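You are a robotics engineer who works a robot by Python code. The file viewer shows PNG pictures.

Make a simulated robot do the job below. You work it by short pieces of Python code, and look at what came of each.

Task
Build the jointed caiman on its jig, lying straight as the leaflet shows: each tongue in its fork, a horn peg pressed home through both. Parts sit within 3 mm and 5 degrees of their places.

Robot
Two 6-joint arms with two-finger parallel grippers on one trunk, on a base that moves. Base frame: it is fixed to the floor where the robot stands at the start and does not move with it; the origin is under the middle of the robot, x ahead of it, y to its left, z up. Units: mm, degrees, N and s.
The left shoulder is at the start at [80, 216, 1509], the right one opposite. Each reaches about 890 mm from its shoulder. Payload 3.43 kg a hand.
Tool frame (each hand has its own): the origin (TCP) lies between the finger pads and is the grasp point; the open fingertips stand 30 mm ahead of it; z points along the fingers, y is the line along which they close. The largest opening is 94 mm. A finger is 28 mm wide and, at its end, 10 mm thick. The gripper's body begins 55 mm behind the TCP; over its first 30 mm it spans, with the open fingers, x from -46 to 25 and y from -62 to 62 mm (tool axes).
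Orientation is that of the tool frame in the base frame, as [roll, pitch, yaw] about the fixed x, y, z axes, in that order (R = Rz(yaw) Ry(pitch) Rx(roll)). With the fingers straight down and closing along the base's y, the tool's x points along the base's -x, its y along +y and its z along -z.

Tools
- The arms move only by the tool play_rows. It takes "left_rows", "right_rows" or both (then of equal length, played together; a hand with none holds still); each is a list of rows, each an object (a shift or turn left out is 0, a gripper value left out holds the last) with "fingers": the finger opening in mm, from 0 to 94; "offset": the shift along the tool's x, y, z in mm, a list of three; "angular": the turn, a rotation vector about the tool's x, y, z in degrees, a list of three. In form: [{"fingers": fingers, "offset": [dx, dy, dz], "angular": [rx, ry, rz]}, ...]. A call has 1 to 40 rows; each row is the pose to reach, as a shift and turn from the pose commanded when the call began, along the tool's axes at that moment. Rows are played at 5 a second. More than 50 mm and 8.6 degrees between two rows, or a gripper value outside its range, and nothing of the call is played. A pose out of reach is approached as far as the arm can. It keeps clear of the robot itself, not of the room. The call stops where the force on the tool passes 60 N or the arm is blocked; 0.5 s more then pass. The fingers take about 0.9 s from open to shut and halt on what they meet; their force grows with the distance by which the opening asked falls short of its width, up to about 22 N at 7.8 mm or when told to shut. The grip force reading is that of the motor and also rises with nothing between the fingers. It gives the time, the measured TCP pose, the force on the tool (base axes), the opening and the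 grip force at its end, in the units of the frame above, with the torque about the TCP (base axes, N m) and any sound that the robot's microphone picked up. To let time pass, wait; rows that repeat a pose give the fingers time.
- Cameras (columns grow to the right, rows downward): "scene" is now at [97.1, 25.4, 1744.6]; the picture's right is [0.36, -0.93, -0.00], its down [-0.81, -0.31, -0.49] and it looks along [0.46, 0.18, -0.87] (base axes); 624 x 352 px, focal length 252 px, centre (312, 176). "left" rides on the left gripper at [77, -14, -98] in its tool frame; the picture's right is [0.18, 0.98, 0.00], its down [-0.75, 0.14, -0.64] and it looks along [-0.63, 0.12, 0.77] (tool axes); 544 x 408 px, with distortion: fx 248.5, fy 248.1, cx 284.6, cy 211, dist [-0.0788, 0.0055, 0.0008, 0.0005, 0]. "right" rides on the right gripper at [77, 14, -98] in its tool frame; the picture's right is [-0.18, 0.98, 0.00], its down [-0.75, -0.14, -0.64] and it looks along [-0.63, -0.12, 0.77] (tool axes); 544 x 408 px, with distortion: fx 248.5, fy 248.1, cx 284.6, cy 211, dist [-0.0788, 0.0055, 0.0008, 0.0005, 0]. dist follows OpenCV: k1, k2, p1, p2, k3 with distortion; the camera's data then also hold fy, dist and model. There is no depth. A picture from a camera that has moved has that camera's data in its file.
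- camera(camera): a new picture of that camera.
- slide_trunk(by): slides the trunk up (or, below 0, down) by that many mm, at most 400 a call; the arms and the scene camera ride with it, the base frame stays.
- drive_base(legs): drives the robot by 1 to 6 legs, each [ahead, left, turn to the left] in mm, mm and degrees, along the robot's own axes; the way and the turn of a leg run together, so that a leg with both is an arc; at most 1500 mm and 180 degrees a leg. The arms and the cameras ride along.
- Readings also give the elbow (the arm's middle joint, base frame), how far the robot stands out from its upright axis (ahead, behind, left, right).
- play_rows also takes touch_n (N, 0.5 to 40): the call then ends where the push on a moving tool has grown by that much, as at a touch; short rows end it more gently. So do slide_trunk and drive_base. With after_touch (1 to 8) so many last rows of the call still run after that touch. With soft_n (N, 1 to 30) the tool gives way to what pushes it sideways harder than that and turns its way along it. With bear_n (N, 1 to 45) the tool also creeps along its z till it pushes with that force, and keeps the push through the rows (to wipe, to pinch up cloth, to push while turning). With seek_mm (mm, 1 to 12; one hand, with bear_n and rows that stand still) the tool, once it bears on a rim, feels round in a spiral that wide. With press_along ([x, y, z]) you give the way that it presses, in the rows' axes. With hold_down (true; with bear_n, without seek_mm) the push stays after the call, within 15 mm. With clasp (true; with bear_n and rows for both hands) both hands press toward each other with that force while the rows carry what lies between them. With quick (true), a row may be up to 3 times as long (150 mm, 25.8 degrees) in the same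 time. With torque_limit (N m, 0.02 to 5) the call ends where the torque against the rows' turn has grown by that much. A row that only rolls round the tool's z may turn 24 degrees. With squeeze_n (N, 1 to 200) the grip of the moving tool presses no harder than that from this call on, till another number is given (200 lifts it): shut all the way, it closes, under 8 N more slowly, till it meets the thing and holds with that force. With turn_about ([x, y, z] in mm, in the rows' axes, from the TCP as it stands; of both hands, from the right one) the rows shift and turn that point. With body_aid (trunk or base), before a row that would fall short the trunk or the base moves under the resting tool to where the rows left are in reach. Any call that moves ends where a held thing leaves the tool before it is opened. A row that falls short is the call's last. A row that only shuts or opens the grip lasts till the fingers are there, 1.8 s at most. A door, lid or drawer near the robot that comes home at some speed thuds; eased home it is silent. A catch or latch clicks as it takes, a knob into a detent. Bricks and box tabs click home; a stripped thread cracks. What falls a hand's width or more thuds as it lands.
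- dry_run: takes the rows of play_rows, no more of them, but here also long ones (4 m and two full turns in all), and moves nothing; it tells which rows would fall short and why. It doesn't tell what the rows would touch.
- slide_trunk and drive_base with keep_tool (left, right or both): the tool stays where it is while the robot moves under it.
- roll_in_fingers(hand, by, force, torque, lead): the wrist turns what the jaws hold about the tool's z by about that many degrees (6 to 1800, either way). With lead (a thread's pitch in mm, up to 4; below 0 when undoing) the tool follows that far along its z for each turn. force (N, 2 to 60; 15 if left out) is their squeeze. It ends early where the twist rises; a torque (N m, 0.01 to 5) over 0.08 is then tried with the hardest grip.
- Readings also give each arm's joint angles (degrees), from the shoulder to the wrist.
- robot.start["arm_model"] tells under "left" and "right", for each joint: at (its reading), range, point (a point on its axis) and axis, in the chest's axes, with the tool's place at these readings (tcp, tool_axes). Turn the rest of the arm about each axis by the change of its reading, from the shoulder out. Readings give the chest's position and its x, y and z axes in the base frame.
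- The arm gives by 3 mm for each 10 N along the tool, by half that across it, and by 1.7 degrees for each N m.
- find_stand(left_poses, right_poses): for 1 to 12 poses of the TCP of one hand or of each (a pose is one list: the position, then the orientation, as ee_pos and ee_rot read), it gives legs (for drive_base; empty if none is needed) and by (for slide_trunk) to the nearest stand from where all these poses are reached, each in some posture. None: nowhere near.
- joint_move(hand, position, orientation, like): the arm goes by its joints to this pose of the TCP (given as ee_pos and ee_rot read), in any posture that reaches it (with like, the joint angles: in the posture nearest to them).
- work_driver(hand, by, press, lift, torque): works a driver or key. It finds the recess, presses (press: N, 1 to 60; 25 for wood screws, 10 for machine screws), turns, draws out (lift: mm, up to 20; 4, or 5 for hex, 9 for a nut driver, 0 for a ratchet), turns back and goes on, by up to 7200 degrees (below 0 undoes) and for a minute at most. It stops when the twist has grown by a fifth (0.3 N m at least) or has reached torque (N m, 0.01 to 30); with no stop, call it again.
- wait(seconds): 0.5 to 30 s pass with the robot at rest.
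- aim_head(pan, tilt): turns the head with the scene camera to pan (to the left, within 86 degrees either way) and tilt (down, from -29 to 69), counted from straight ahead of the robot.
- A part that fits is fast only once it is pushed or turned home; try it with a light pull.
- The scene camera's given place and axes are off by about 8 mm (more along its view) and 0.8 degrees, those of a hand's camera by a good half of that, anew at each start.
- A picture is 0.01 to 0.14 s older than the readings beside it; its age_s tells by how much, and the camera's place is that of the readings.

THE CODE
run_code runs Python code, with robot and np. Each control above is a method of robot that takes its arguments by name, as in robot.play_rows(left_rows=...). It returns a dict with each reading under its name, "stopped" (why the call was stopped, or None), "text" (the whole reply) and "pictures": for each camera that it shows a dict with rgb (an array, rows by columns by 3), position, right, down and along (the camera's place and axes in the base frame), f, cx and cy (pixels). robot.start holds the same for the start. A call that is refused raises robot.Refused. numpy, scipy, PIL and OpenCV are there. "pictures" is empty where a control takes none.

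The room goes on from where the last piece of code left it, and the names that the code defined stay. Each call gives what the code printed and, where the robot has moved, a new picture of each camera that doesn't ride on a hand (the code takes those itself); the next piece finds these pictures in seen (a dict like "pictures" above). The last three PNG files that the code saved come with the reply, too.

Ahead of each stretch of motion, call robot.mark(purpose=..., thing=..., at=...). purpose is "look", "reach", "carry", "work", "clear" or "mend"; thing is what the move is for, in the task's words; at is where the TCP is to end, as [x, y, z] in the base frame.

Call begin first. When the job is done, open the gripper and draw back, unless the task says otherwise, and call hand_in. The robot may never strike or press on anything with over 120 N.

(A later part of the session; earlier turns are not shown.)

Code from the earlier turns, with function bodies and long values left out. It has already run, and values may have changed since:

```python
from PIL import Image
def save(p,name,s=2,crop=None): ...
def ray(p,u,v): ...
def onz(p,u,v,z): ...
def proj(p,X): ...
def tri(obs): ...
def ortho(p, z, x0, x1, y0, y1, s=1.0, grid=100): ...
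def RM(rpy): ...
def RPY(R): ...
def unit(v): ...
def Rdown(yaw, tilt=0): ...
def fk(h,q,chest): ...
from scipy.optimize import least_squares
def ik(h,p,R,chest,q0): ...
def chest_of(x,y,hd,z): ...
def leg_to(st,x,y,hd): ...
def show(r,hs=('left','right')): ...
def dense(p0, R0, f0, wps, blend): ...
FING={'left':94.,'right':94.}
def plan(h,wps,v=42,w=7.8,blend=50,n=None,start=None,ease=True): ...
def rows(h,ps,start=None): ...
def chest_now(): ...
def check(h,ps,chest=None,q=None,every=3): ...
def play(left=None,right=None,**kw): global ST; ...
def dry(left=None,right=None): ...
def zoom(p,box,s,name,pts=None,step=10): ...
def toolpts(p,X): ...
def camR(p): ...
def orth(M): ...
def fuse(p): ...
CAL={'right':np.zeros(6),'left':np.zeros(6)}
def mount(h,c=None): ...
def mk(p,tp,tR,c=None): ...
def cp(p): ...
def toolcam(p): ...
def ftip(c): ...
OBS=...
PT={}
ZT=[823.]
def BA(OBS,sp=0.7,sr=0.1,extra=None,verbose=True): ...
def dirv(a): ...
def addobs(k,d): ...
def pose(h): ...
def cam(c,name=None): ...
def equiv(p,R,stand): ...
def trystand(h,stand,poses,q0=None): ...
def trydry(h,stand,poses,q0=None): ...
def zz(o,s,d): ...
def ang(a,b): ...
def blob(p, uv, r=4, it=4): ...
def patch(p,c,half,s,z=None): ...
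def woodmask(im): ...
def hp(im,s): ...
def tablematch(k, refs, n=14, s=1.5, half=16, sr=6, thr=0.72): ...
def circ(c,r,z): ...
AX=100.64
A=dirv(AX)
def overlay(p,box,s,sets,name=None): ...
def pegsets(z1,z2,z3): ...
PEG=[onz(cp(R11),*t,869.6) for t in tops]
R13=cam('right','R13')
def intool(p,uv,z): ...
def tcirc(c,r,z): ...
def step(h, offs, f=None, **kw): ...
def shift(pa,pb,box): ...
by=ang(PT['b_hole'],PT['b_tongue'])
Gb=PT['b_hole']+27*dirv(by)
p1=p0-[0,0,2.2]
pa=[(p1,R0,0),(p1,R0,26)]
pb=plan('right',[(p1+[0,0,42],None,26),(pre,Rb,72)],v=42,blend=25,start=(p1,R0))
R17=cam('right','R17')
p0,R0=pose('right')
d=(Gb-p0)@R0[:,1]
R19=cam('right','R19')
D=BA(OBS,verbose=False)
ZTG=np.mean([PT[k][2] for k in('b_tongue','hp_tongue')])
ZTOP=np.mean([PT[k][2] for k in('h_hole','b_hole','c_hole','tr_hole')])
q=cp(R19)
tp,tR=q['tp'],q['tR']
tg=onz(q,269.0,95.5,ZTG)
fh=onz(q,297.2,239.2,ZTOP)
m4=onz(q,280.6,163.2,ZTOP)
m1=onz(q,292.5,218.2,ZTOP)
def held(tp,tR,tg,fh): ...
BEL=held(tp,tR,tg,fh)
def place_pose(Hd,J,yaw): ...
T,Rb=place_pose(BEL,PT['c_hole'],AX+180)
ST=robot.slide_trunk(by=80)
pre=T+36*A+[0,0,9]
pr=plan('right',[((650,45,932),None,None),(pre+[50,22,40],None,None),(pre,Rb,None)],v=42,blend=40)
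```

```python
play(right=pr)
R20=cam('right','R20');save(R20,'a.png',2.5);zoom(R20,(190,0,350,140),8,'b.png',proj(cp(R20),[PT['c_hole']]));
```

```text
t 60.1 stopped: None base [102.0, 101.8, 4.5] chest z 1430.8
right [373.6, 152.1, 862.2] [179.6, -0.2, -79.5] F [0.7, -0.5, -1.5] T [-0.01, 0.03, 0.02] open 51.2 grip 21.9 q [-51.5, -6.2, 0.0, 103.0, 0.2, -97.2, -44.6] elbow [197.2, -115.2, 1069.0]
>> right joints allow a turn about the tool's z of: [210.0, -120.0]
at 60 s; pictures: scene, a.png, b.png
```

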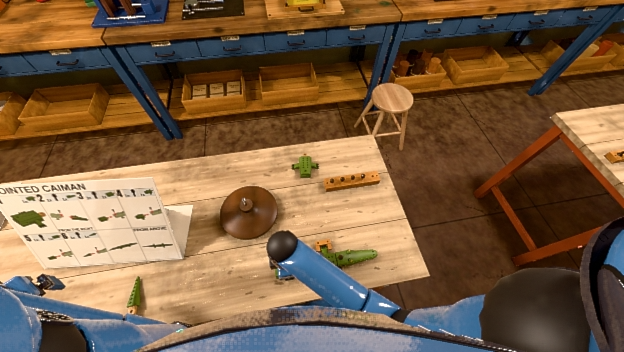

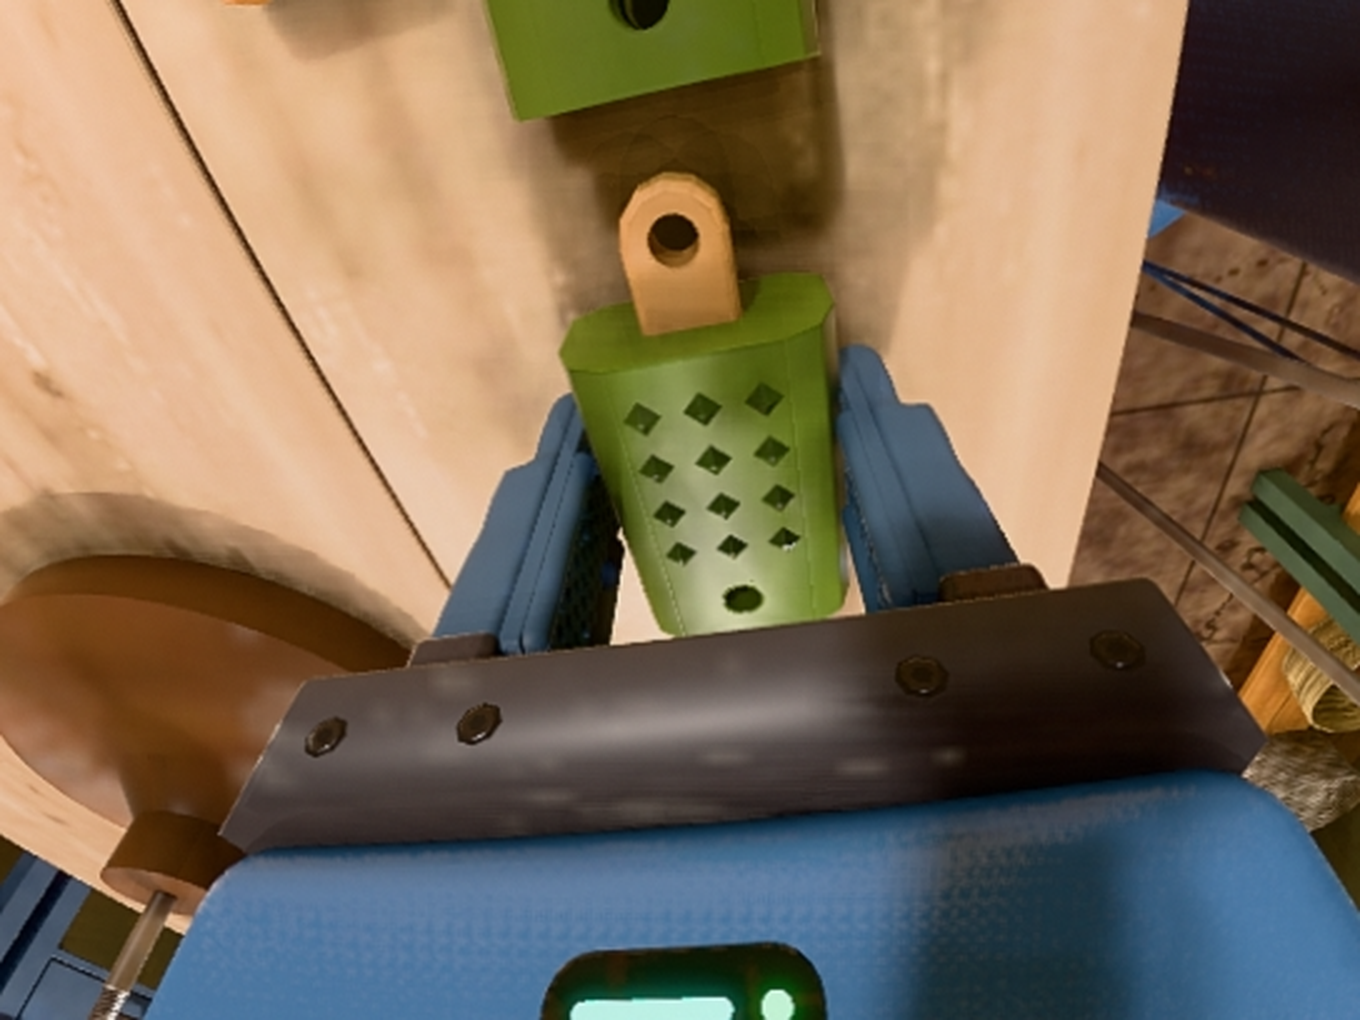

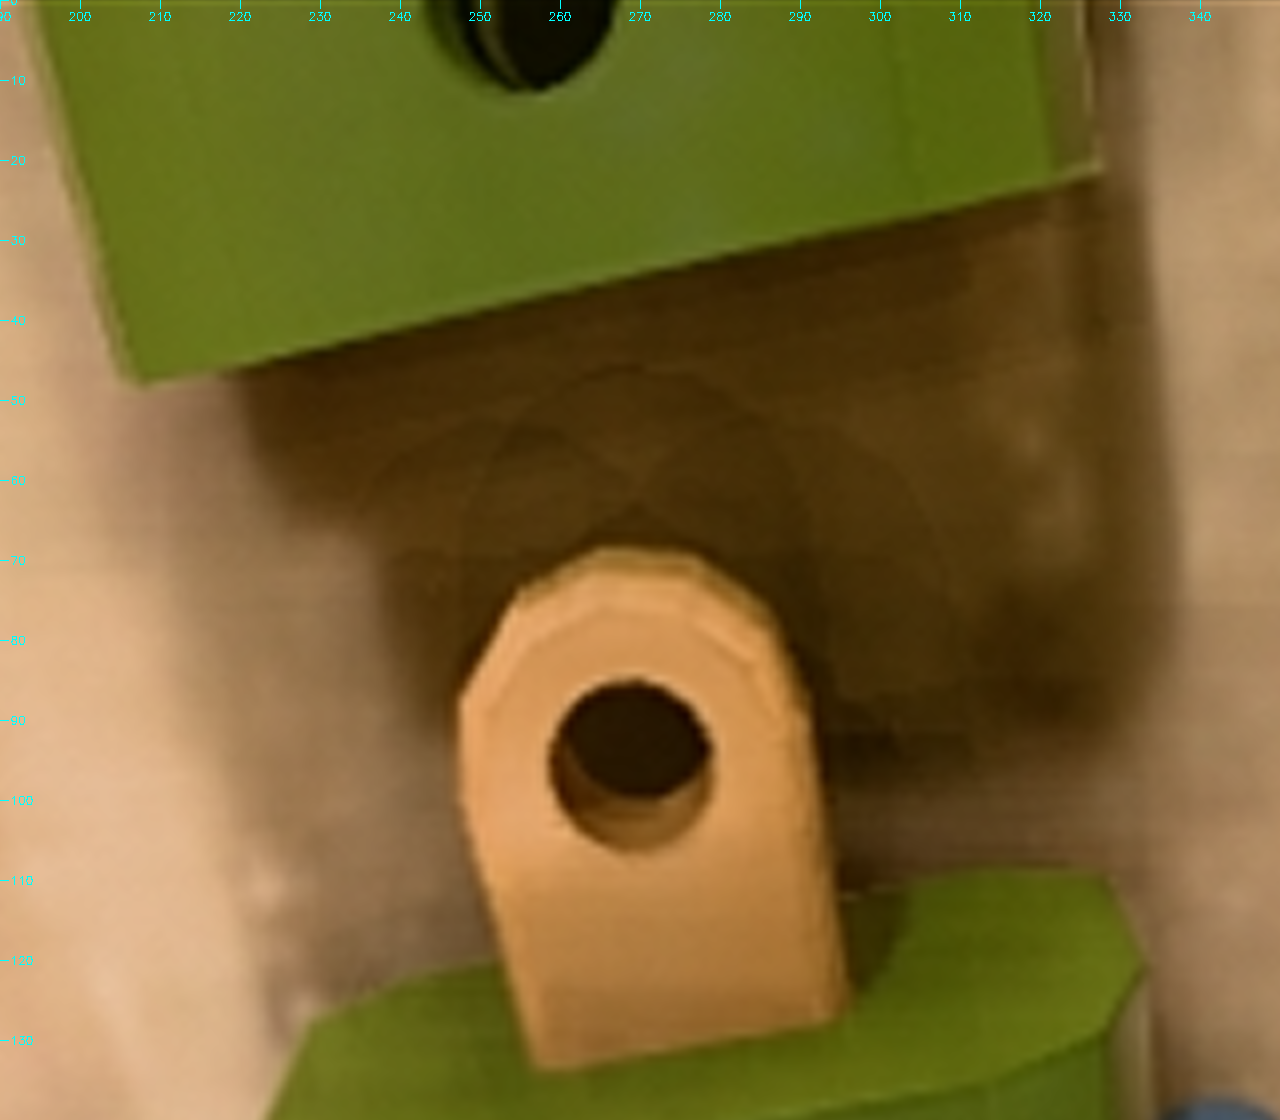

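```python
def fitcircle(p,uvs,z,r):
    X=np.array([onz(cp(p),*uv,z)[:2] for uv in uvs])
    s=least_squares(lambda c:np.linalg.norm(X-c,axis=1)-r,X.mean(0)+(-2*A[:2]));return np.r_[s.x,z],s.fun
J2,e=fitcircle(R20,[(243.1,0.3),(245,6),(249.5,10),(255.5,11.4),(261.5,9.5),(265.3,5),(266.6,0.3)],ZTOP,4.3);print(J2,e,PT['c_hole'])
q=cp(R20);print('chest end',ang(onz(q,208,48,ZTOP-1),onz(q,305,27,ZTOP))-180)
T,Rb=place_pose(BEL,J2,AX+180);T[2]-=0.8;T=T-0.4*A;print(T)
pr=plan('right',[(T+28*A,Rb,None),(T,Rb,None)],v=5,blend=3,ease=False)
play(right=pr,touch_n=10)
R21=cam('right','R21');save(R21,'a.png',2.5);zoom(R21,(200,40,350,180),8,'b.png');print(fuse(R21)[0])
```

```text
[387.08  72.16 851.85] [-0.19  0.06  0.03 -0.01  0.03 -0.01 -0.14] [387.84  71.2  851.74]
chest end -349.6818094285218
[378.64 117.15 852.23]
t 62.3 stopped: None base [102.0, 101.8, 4.5] chest z 1430.8
right [377.2, 118.2, 852.7] [-179.9, 0.3, -79.5] F [0.2, 0.5, -0.6] T [0.01, 0.0, -0.01] open 51.2 grip 21.3 q [-47.6, -10.4, 0.0, 105.5, 0.2, -94.8, -48.5] elbow [181.1, -134.2, 1063.4]
>> right joints allow a turn about the tool's z of: [220.0, -120.0]
[377.1  118.14 853.23]
at 62 s; pictures: scene, a.png, b.png
```

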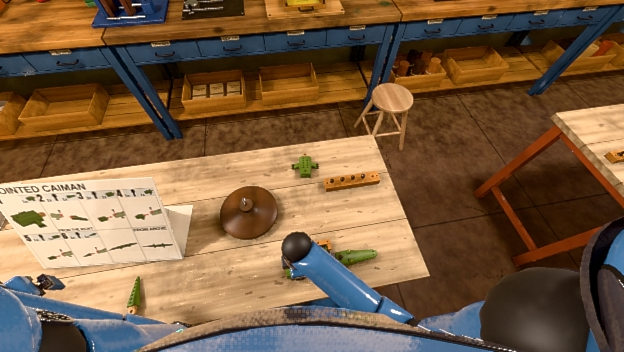

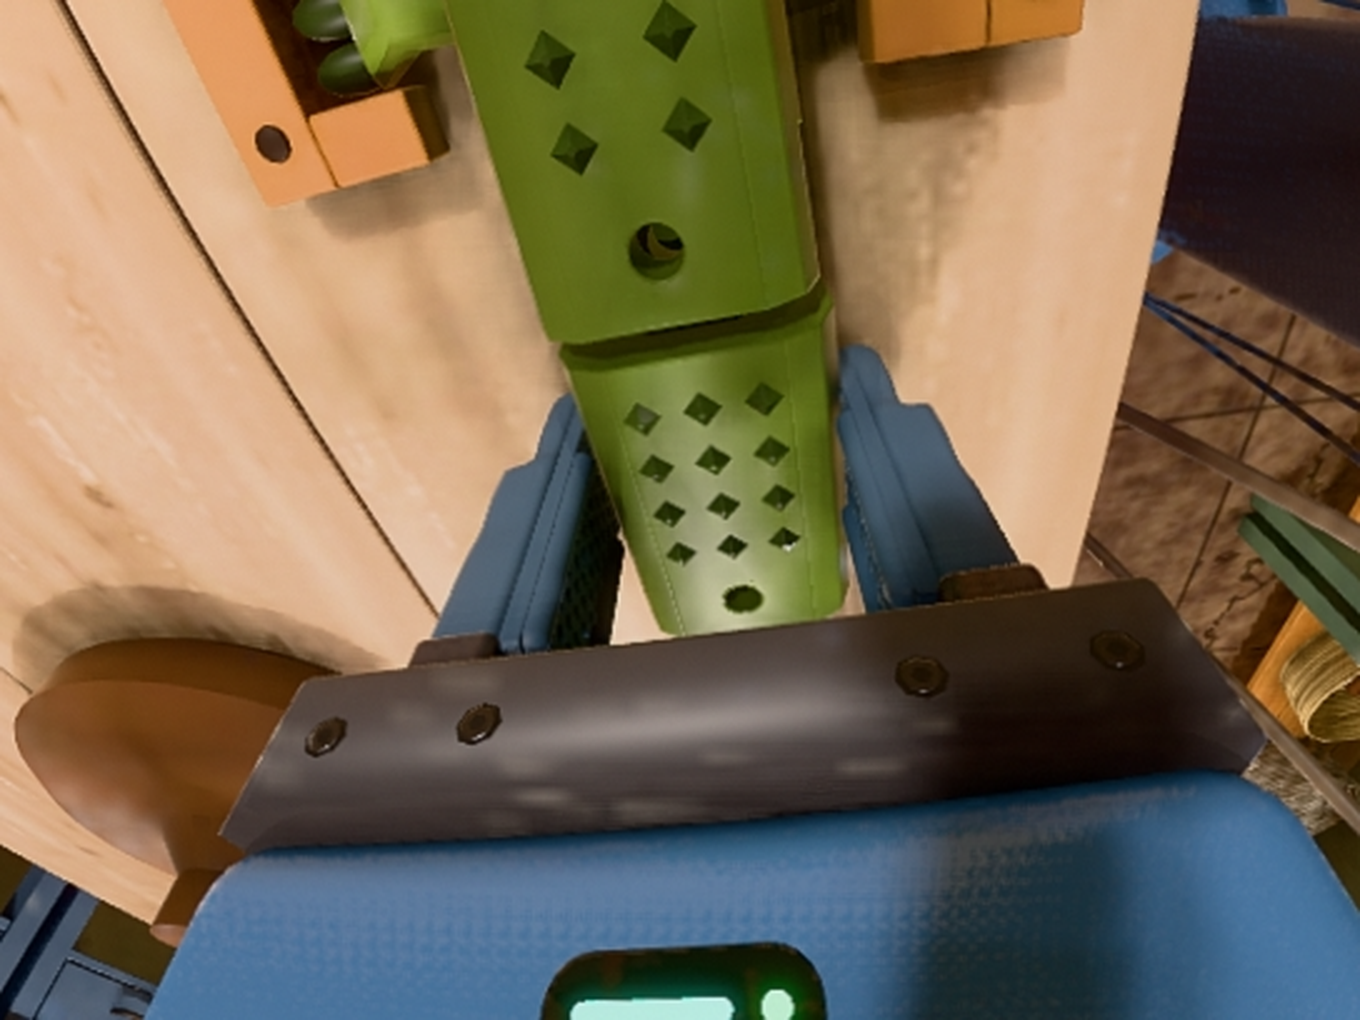

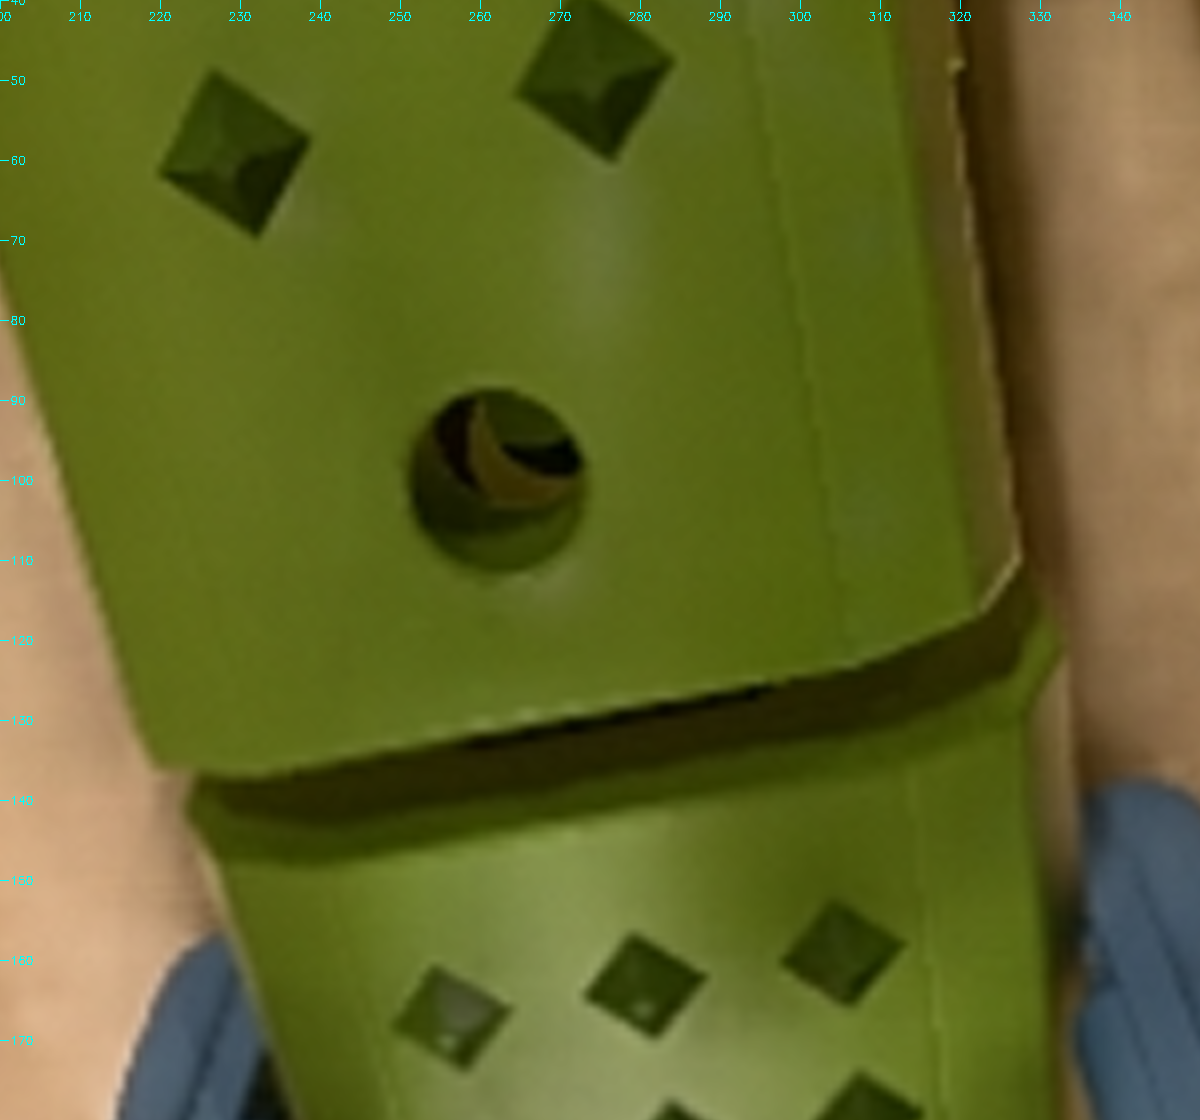

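```python
def jointerr(p,Hd,uv):
    # the fork's hole as seen, less the held tongue's hole, in tool axes
    f=intool(p,uv,Hd['fh'][2]);return f-Hd['tg']
e=jointerr(R21,BEL,(262.3,100.1));print(e)
addobs('R21',{'j_fl':blob(R21,(109,57.3),9)})
q=cp(R21)
print('hole',onz(q,262.3,100.1,ZTOP),'screw',onz(q,*OBS['j_fl']['R21'],PT['j_fl'][2]),PT['j_fl'])
s1=(onz(q,229.4,59.4,ZTOP)+onz(q,274.6,49.6,ZTOP))/2;s2=(onz(q,219.8,23.8,ZTOP)+onz(q,267.5,12,ZTOP))/2
print('chest axis',ang(s2,onz(q,262.3,100.1,ZTOP)),'end face',ang(onz(q,233,137.2,ZTOP),onz(q,306,123,ZTOP))+180,'belly face',ang(onz(q,242,148,ZTOP),onz(q,313,136,ZTOP))+180, 'tool',RPY(q['tR']))
```

```text
[  1.74  -1.62 -12.15]
hole [387.64  71.33 851.85] screw [455.72  57.17 829.91] [455.74  56.44 829.91]
chest axis 100.73508033484862 end face 11.409627148578181 belly face 10.369394863064542 tool [179.98   0.28 -79.46]
at 62 s; pictures: none, as the robot has not moved
```

```python
def nudge(h,dx,dy,dz=0,rz=0,ry=0,rx=0,about=None,n=2,**kw):
    global ST
    rw=[dict(offset=[float(dx*k/n),float(dy*k/n),float(dz*k/n)],angular=[float(rx*k/n),float(ry*k/n),float(rz*k/n)]) for k in range(1,n+1)]
    if about is not None: kw['turn_about']=[float(v) for v in about]
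    ST=robot.play_rows(**{h+'_rows':rw},**kw);show(ST,[h])
nudge('right',1.8,-1.7,0.3)
R22=cam('right','R22');zoom(R22,(200,40,350,180),8,'b.png');print(fuse(R22)[0])
```

```text
t 63.7 stopped: None base [102.0, 101.9, 4.5] chest z 1430.9
right [378.3, 116.2, 852.4] [-179.9, 0.2, -79.5] F [-0.3, -0.5, 4.0] T [-0.09, 0.08, -0.01] open 51.2 grip 21.9 q [-47.1, -10.4, 0.0, 105.3, 0.1, -94.9, -49.1] elbow [178.7, -132.8, 1067.5]
>> right joints allow a turn about the tool's z of: [220.0, -120.0]
[378.85 116.56 852.77]
at 64 s; pictures: scene, b.png
```

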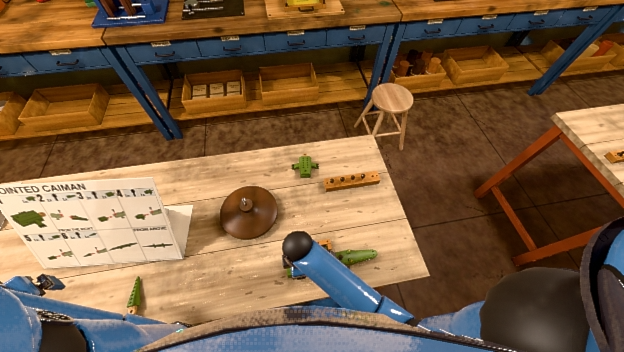

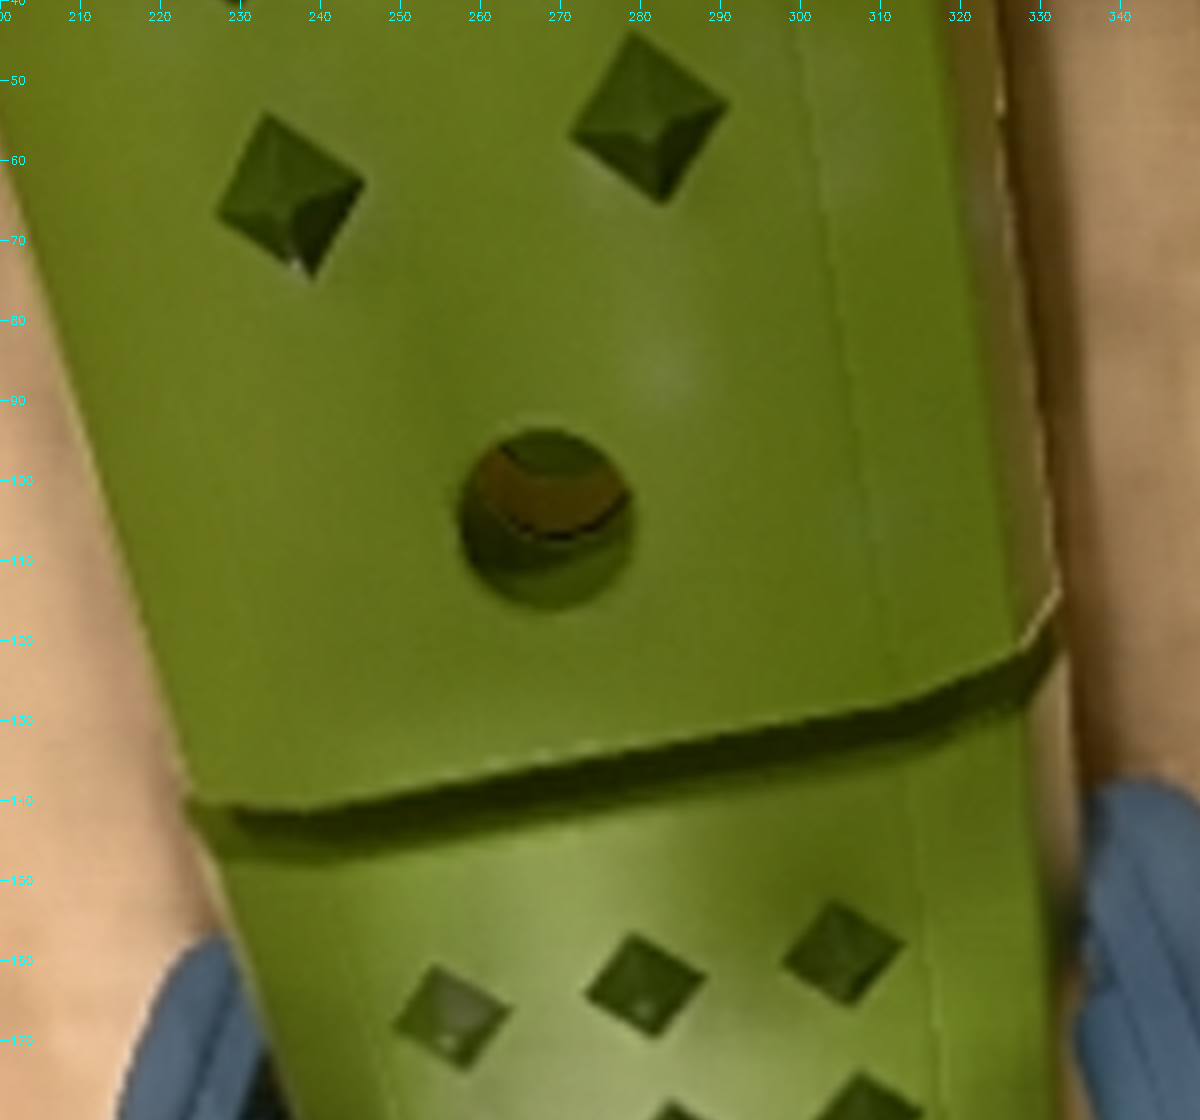

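```python
print(jointerr(R22,BEL,(268.4,104.8)))
p0,R0=pose('right');Rq=Rdown(AX+180)
robot.mark(purpose="clear",thing="caiman's belly",at=list(p0+[0,0,50]))
play(right=[(p0,R0,68)])
p0,R0=pose('right');pre=np.array([PEG[3][0],PEG[3][1],912.])
pr=plan('right',[(p0+[0,0,62],None,68),(pre,Rq,32)],v=42,blend=22)
check('right',pr,every=3);dry(right=pr)
robot.mark(purpose="reach",thing="horn peg",at=list(pre))
play(right=pr)
R23=cam('right','R23');save(R23,'a.png',2.5);zoom(R23,(240,50,340,200),8,'b.png',proj(cp(R23),PEG[:4]));
```

```text
[ -0.4    0.28 -12.15]
t 64.9 stopped: None base [102.0, 101.9, 4.5] chest z 1430.8
right [378.4, 116.3, 852.2] [-179.9, 0.2, -79.5] F [0.8, 0.4, -0.7] T [-0.02, 0.01, 0.02] open 67.9 grip 0.1 q [-47.0, -10.3, 0.0, 105.3, 0.1, -94.8, -49.1] elbow [178.7, -132.8, 1067.5]
>> right joints allow a turn about the tool's z of: [220.0, -120.0]
0 p [378. 116. 863.] q [-47. -10.   0. 107.   0. -96. -49.] err 0.0 elbow [ 179. -135. 1068.] wrist [ 378.  115. 1068.]
3 p [435.  76. 914.] q [ -34.   -8.    0.  114.    0. -106.  -62.] err 0.0 elbow [ 187. -120. 1067.] wrist [ 435.   75. 1119.]
6 p [536.   5. 913.] q [ -15.    1.    0.  105.    0. -105.  -82.] err 0.0 elbow [ 237.  -98. 1069.] wrist [ 536.    4. 1118.]
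9 p [636. -67. 912.] q [  -1.   14.    0.   88.    0. -102.  -95.] err 0.0 elbow [ 319.  -99. 1088.] wrist [ 636.  -67. 1117.]
12 p [ 703. -114.  912.] q [   5.   25.    0.   72.    0.  -97. -101.] err 0.0 elbow [ 383. -113. 1118.] wrist [ 703. -114. 1117.]
DRY: every row is in reach
t 68.0 stopped: None base [102.0, 101.8, 4.5] chest z 1430.8
right [705.1, -116.3, 914.5] [179.9, 0.1, -79.5] F [-1.0, -0.2, -0.3] T [-0.02, 0.0, 0.02] open 31.5 grip 0.1 q [4.9, 25.2, 0.0, 71.6, 0.0, -96.9, -101.1] elbow [387.7, -116.4, 1117.1]
>> right joints allow a turn about the tool's z of: [270.0, -70.0]
at 68 s; pictures: scene, a.png, b.png
```

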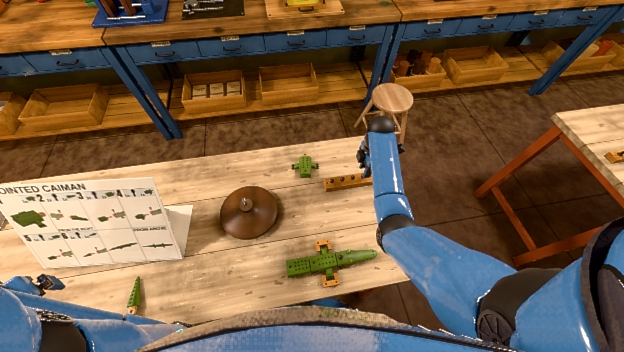

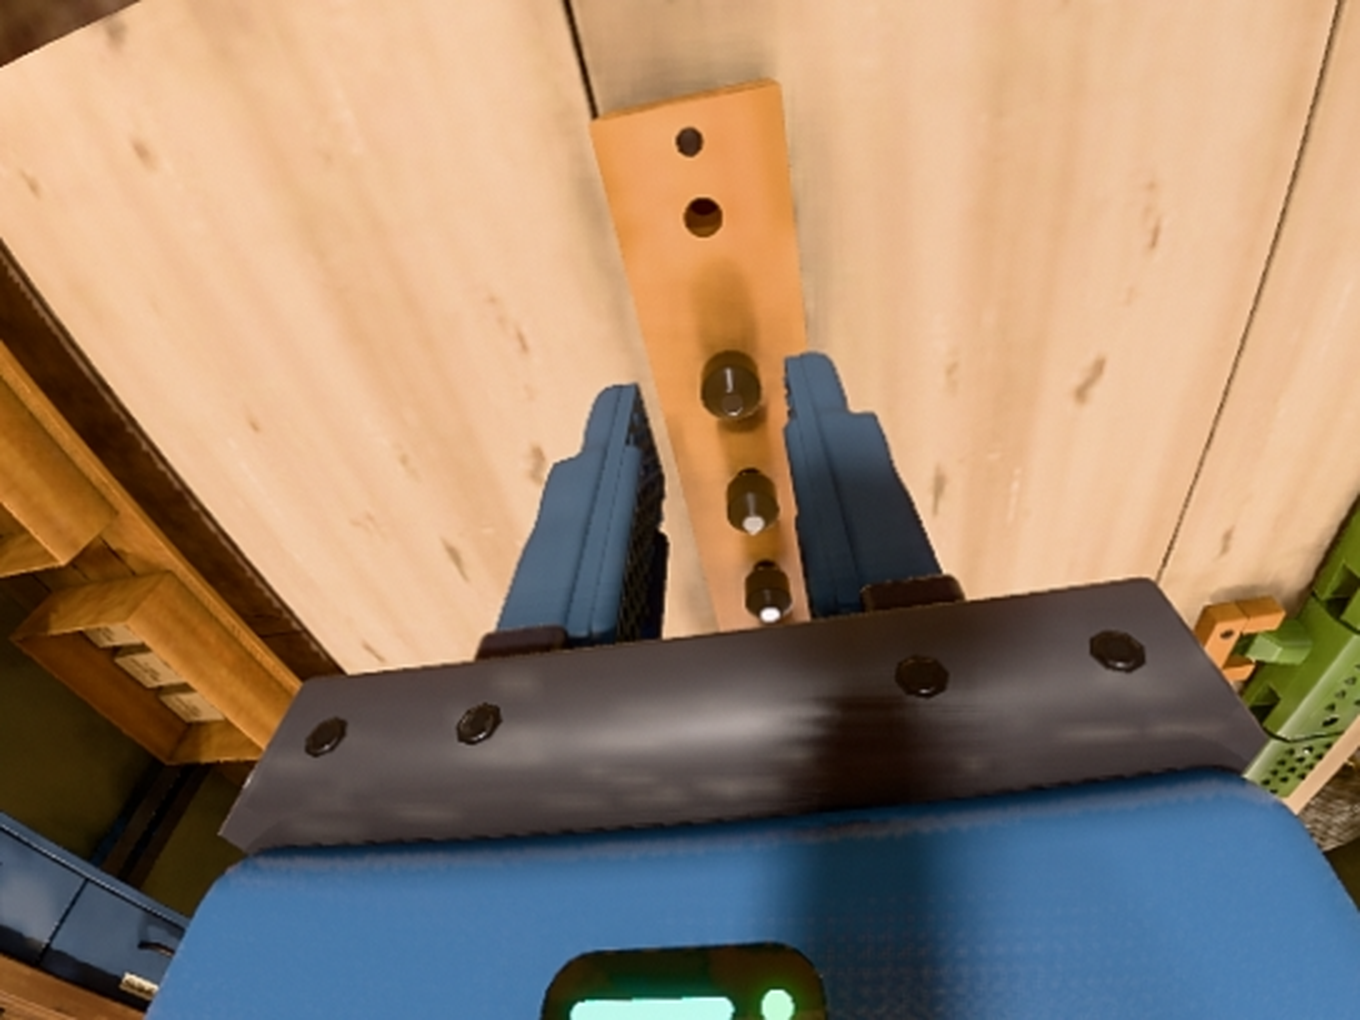

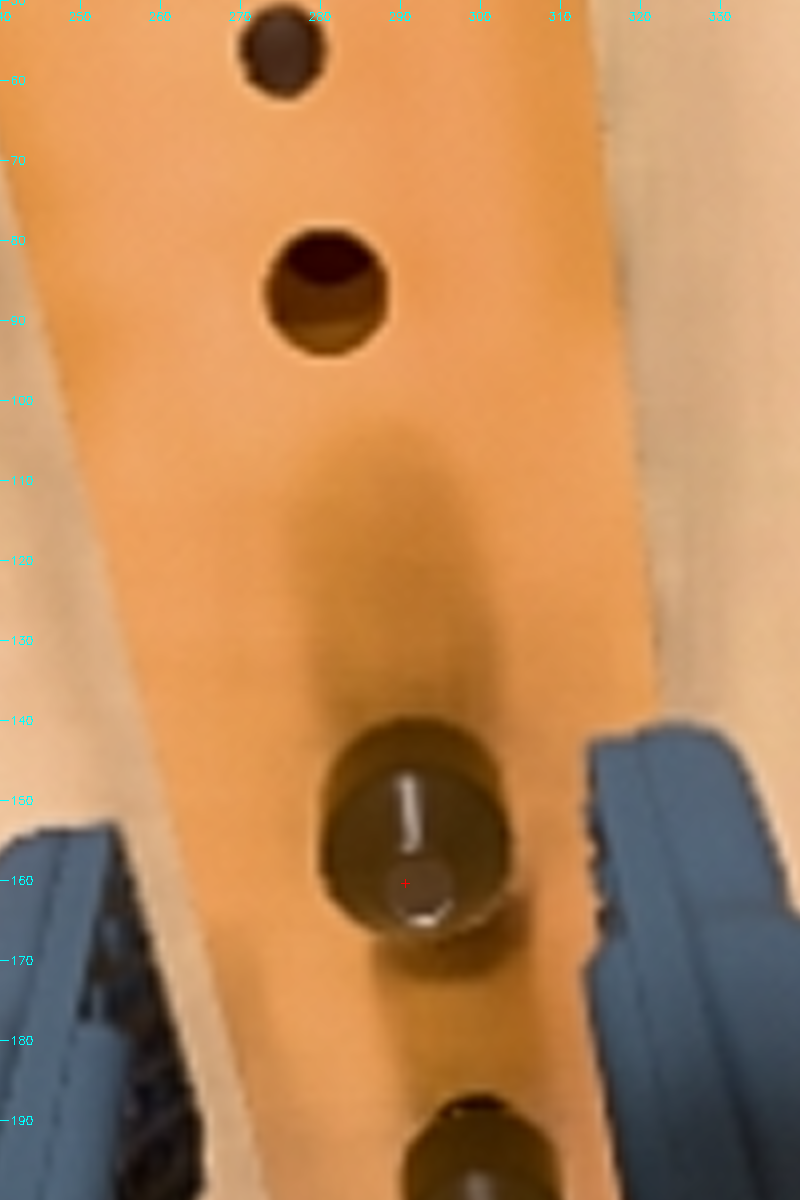

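```python
addobs('R23',{'rk_s2':(275.4,56.4)})
def grab_peg(p,uv,zg=886.5):
    G=onz(cp(p),*uv,869.6);G[2]=zg;R=Rdown(RPY(cp(p)['tR'])[2]);print('peg',G)
    robot.mark(purpose="reach",thing="horn peg",at=list(G))
    play(right=plan('right',[(G,R,27)],v=16)+[(G,R,0)])
    return G
G=grab_peg(R23,(292.4,161.2))
R24=cam('right','R24');print(fuse(R24)[0]);ZP=fuse(R24)[0][2]-869.6
J2=np.array([387.7,71.3,ZTOP])
def carry_peg(J,yaw,zh=931):
    p0,R0=pose('right');H=np.array([J[0],J[1],zh]);d=unit((p0-H)*[1,1,0])
    pr=plan('right',[(p0+[0,0,56],None,None),(H+45*d+[0,0,9],Rdown(yaw),None),(H,Rdown(yaw),None)],v=40,blend=[20,22])
    check('right',pr,every=5);t=robot.dry_run(right_rows=rows('right',pr))['text'];print(t)
    assert 'every row' in t
    robot.mark(purpose="carry",thing="horn peg",at=list(H));play(right=pr)
assert 12<ST['right_opening']<17
carry_peg(J2,AX+180)
R25=cam('right','R25');save(R25,'a.png',2.5);zoom(R25,(250,110,325,195),12,'b.png',proj(cp(R25),[J2]));
```

```text
peg [ 701.53 -113.55  886.5 ]
t 69.6 stopped: None base [102.0, 101.9, 4.5] chest z 1430.8
right [699.9, -112.4, 884.7] [-179.7, 0.0, -79.4] F [1.1, -0.3, 0.0] T [0.01, -0.03, -0.03] open 15.0 grip 21.6 q [4.5, 24.0, 0.0, 68.2, 0.0, -91.8, -100.7] elbow [379.8, -111.6, 1115.6]
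>> right joints allow a turn about the tool's z of: [270.0, -70.0]
[ 700.19 -112.19  885.1 ]
0 p [ 700. -112.  895.] q [   4.   24.    0.   70.    0.  -93. -101.] err 0.0 elbow [ 380. -112. 1115.] wrist [ 699. -112. 1100.]
5 p [580. -41. 941.] q [  -6.    6.    0.  103.   -0. -109.  -90.] err 0.0 elbow [ 273.  -98. 1075.] wrist [ 579.  -42. 1146.]
10 p [419.  53. 938.] q [ -32.  -11.    0.  121.    0. -110.  -64.] err 0.0 elbow [ 170. -133. 1068.] wrist [ 419.   53. 1143.]
12 p [388.  71. 931.] q [ -40.  -14.    0.  122.    0. -109.  -57.] err 0.0 elbow [ 162. -146. 1070.] wrist [ 388.   71. 1136.]
every row is in reach
t 72.6 stopped: None base [102.0, 101.8, 4.5] chest z 1430.8
right [385.7, 71.0, 929.3] [179.8, -0.1, -79.5] F [-0.2, 1.1, 0.4] T [0.02, -0.02, 0.0] open 15.0 grip 22.3 q [-39.6, -13.6, 0.0, 122.3, 0.0, -108.8, -56.5] elbow [161.9, -146.5, 1069.6]
>> right joints allow a turn about the tool's z of: [220.0, -110.0]
at 73 s; pictures: scene, a.png, b.png
```

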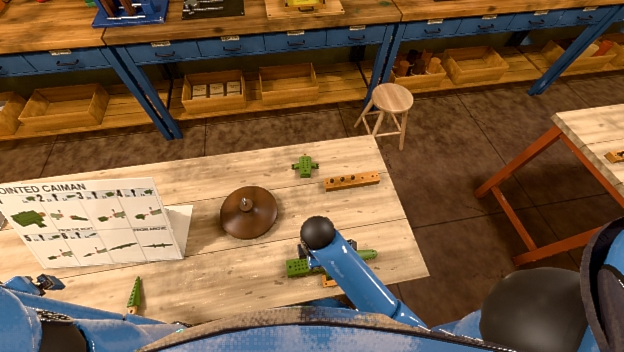

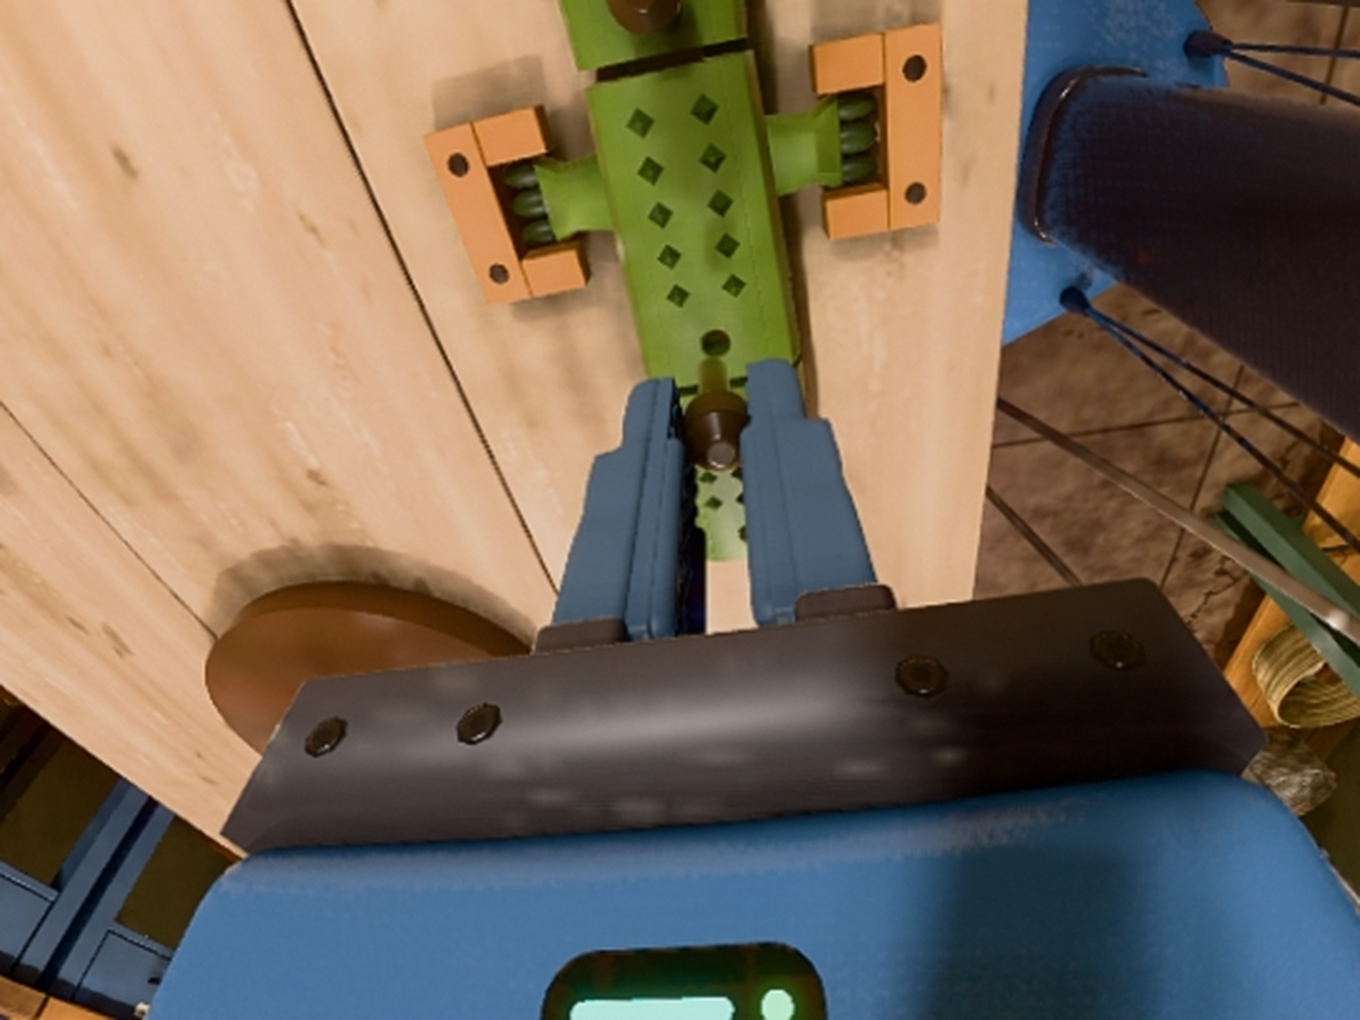

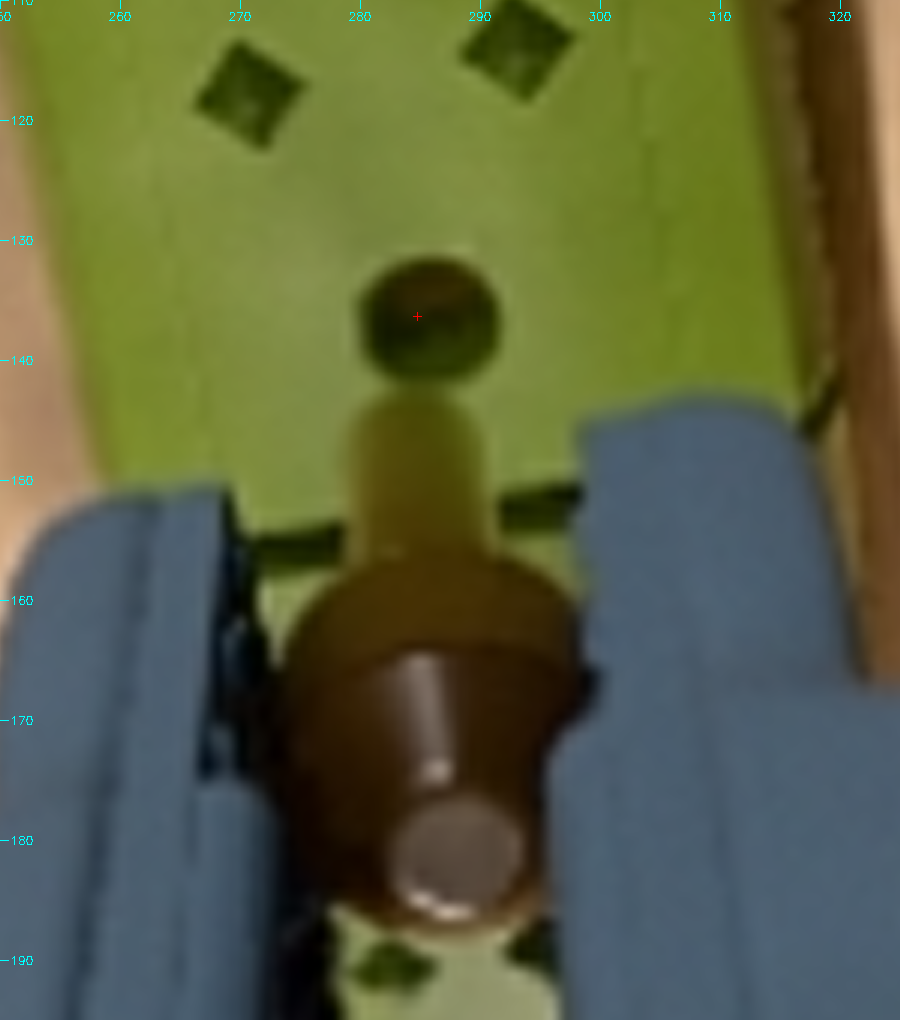

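```python
addobs('R25',{'j_fr':blob(R25,(183,65.5),6),'j_fl':blob(R25,(199,109),6),'j_nr':blob(R25,(365.5,27),7),'j_nl':blob(R25,(366,77),6),'J2':(285.8,136.8)})
addobs('R22',{'J2':(268.4,104.8),'j_fl':blob(R22,(113,61),9)});print(OBS['j_fl'])
tablematch('R25',['R13','R10','R7'],thr=.9)
D=BA(OBS,verbose=False);print(ZT,CAL['right'],{k:np.abs(D[k][2]).max().round(2) for k in D if k in('R7','R21','R22','R25')})
tp,tR=R25['fit'];print(PT['J2'],tp,RPY(tR))
print('top',intool(R25,(288.1,181.4),ZP),'tip',intool(R25,(284.4,145.3),ZP+47.5),'prev tip',intool(R13,(287.4,145.0),18+47.5),'hole',tR.T@(np.r_[PT['J2'][:2],ZTOP]-tp),intool(R25,(285.8,136.8),tp[2]-ZTOP))
Image.fromarray(ortho(cp(R25),851,330,470,-30,120,7,10*5)).save('a.png')
```

```text
{'R7': (111.7, 233.7), 'L': (53.142857142857146, 114.99999999999999), 'R10': (359.0, 44.0), 'R21': (108.7688262392156, 57.176720254661085), 'R25': (199.10179267659353, 109.06212837683465), 'R22': (114.38600342138926, 61.23181571643707)}
   R13 [556. 138.] d [-2.   0.4] ncc 0.99
   R13 [576.  16.] d [-2.2  1.1] ncc 0.99
   R13 [520.  42.] d [-1.7  1.2] ncc 0.98
   R13 [620.  83.] d [-2.6  0.6] ncc 0.98
   R13 [526.  88.] d [-1.7  0.8] ncc 0.96
   R10 [576.  16.] d [-2.3  1.2] ncc 0.98
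   R10 [520.  42.] d [-1.6  1.1] ncc 0.98
   R7 [556. 138.] d [-1.9  0.8] ncc 0.98
   R7 [608. 158.] d [-2.3  0.6] ncc 0.95
   R7 [619.  82.] d [-2.5  0.9] ncc 0.96
   R7 [520.  42.] d [-1.6  1.1] ncc 0.97
[np.float64(817.8032158641273)] [-4.48 -3.41  1.25  0.33  0.35 -0.09] {'R21': np.float64(0.05), 'R22': np.float64(0.12), 'R25': np.float64(0.21), 'R7': np.float64(0.74)}
[387.52  71.42 850.7 ] [386.98  70.68 930.68] [179.86  -0.14 -79.57]
top [ 1.    0.17 15.5 ] tip [ 0.26 -1.91 63.  ] prev tip [-1.03 -0.   65.5 ] hole [-0.83 -0.86 78.82] [-0.42 -0.95 78.83]
at 73 s; pictures: a.png
```

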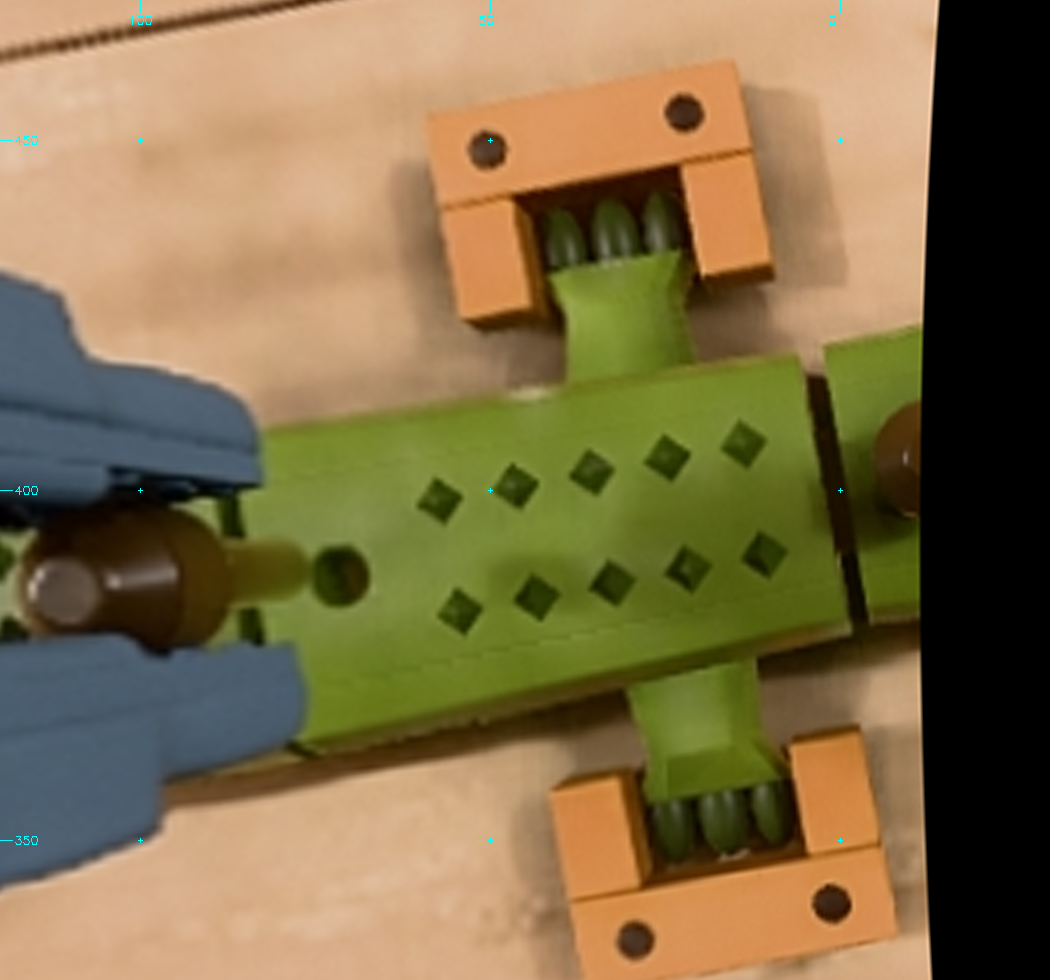

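```python
def insert_peg(p,hole_t,top,tip,ZP,touch=14,extra=4):
    tp,tR=pose('right');R=Rdown(RPY(tR)[2]);J=tp+tR@hole_t
    T0=J-R@np.array([tip[0],tip[1],ZP+47.5])+[0,0,4]
    T1=T0-[0,0,12]
    T=J-R@np.array([top[0]*.7+tip[0]*.3,top[1]*.8+tip[1]*.2,ZP+14.6])
    pr=plan('right',[(T0,R,None),(T1,R,None),(T+[0,0,6],R,None),(T-[0,0,extra],R,None)],v=4.5,blend=1,ease=False)
    robot.mark(purpose="work",thing="horn peg",at=list(T));print('home',T)
    play(right=pr,touch_n=touch);return T
T=insert_peg(R25,np.array([-0.6,-0.9,78.8]),(0.8,0.17),(0.3,-1.91),ZP)
R26=cam('right','R26');zoom(R26,(225,100,355,220),8,'a.png');print(fuse(R26)[0])
```

```text
home [387.25  71.8  881.97]
t 75.8 stopped: stopped in row 12 (right hand): the force on the tool changed by as much as was asked; the commanded pose now lies on the row's line, as far along as the tool got base [102.0, 101.9, 4.5] chest z 1430.7
right [387.2, 73.2, 884.9] [-180.0, -0.1, -79.5] F [0.9, -1.6, 1.0] T [0.0, -0.02, 0.0] open 14.5 grip 22.0 q [-39.9, -14.4, 0.0, 114.5, -0.2, -100.1, -56.2] elbow [160.2, -149.8, 1067.4]
>> right joints allow a turn about the tool's z of: [220.0, -110.0]
>> stopped in row 12 (right hand): the force on the tool changed by as much as was asked; the commanded pose now lies on the row's line, as far along as the tool got
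[387.51  73.43 884.63]
at 76 s; pictures: scene, a.png
```

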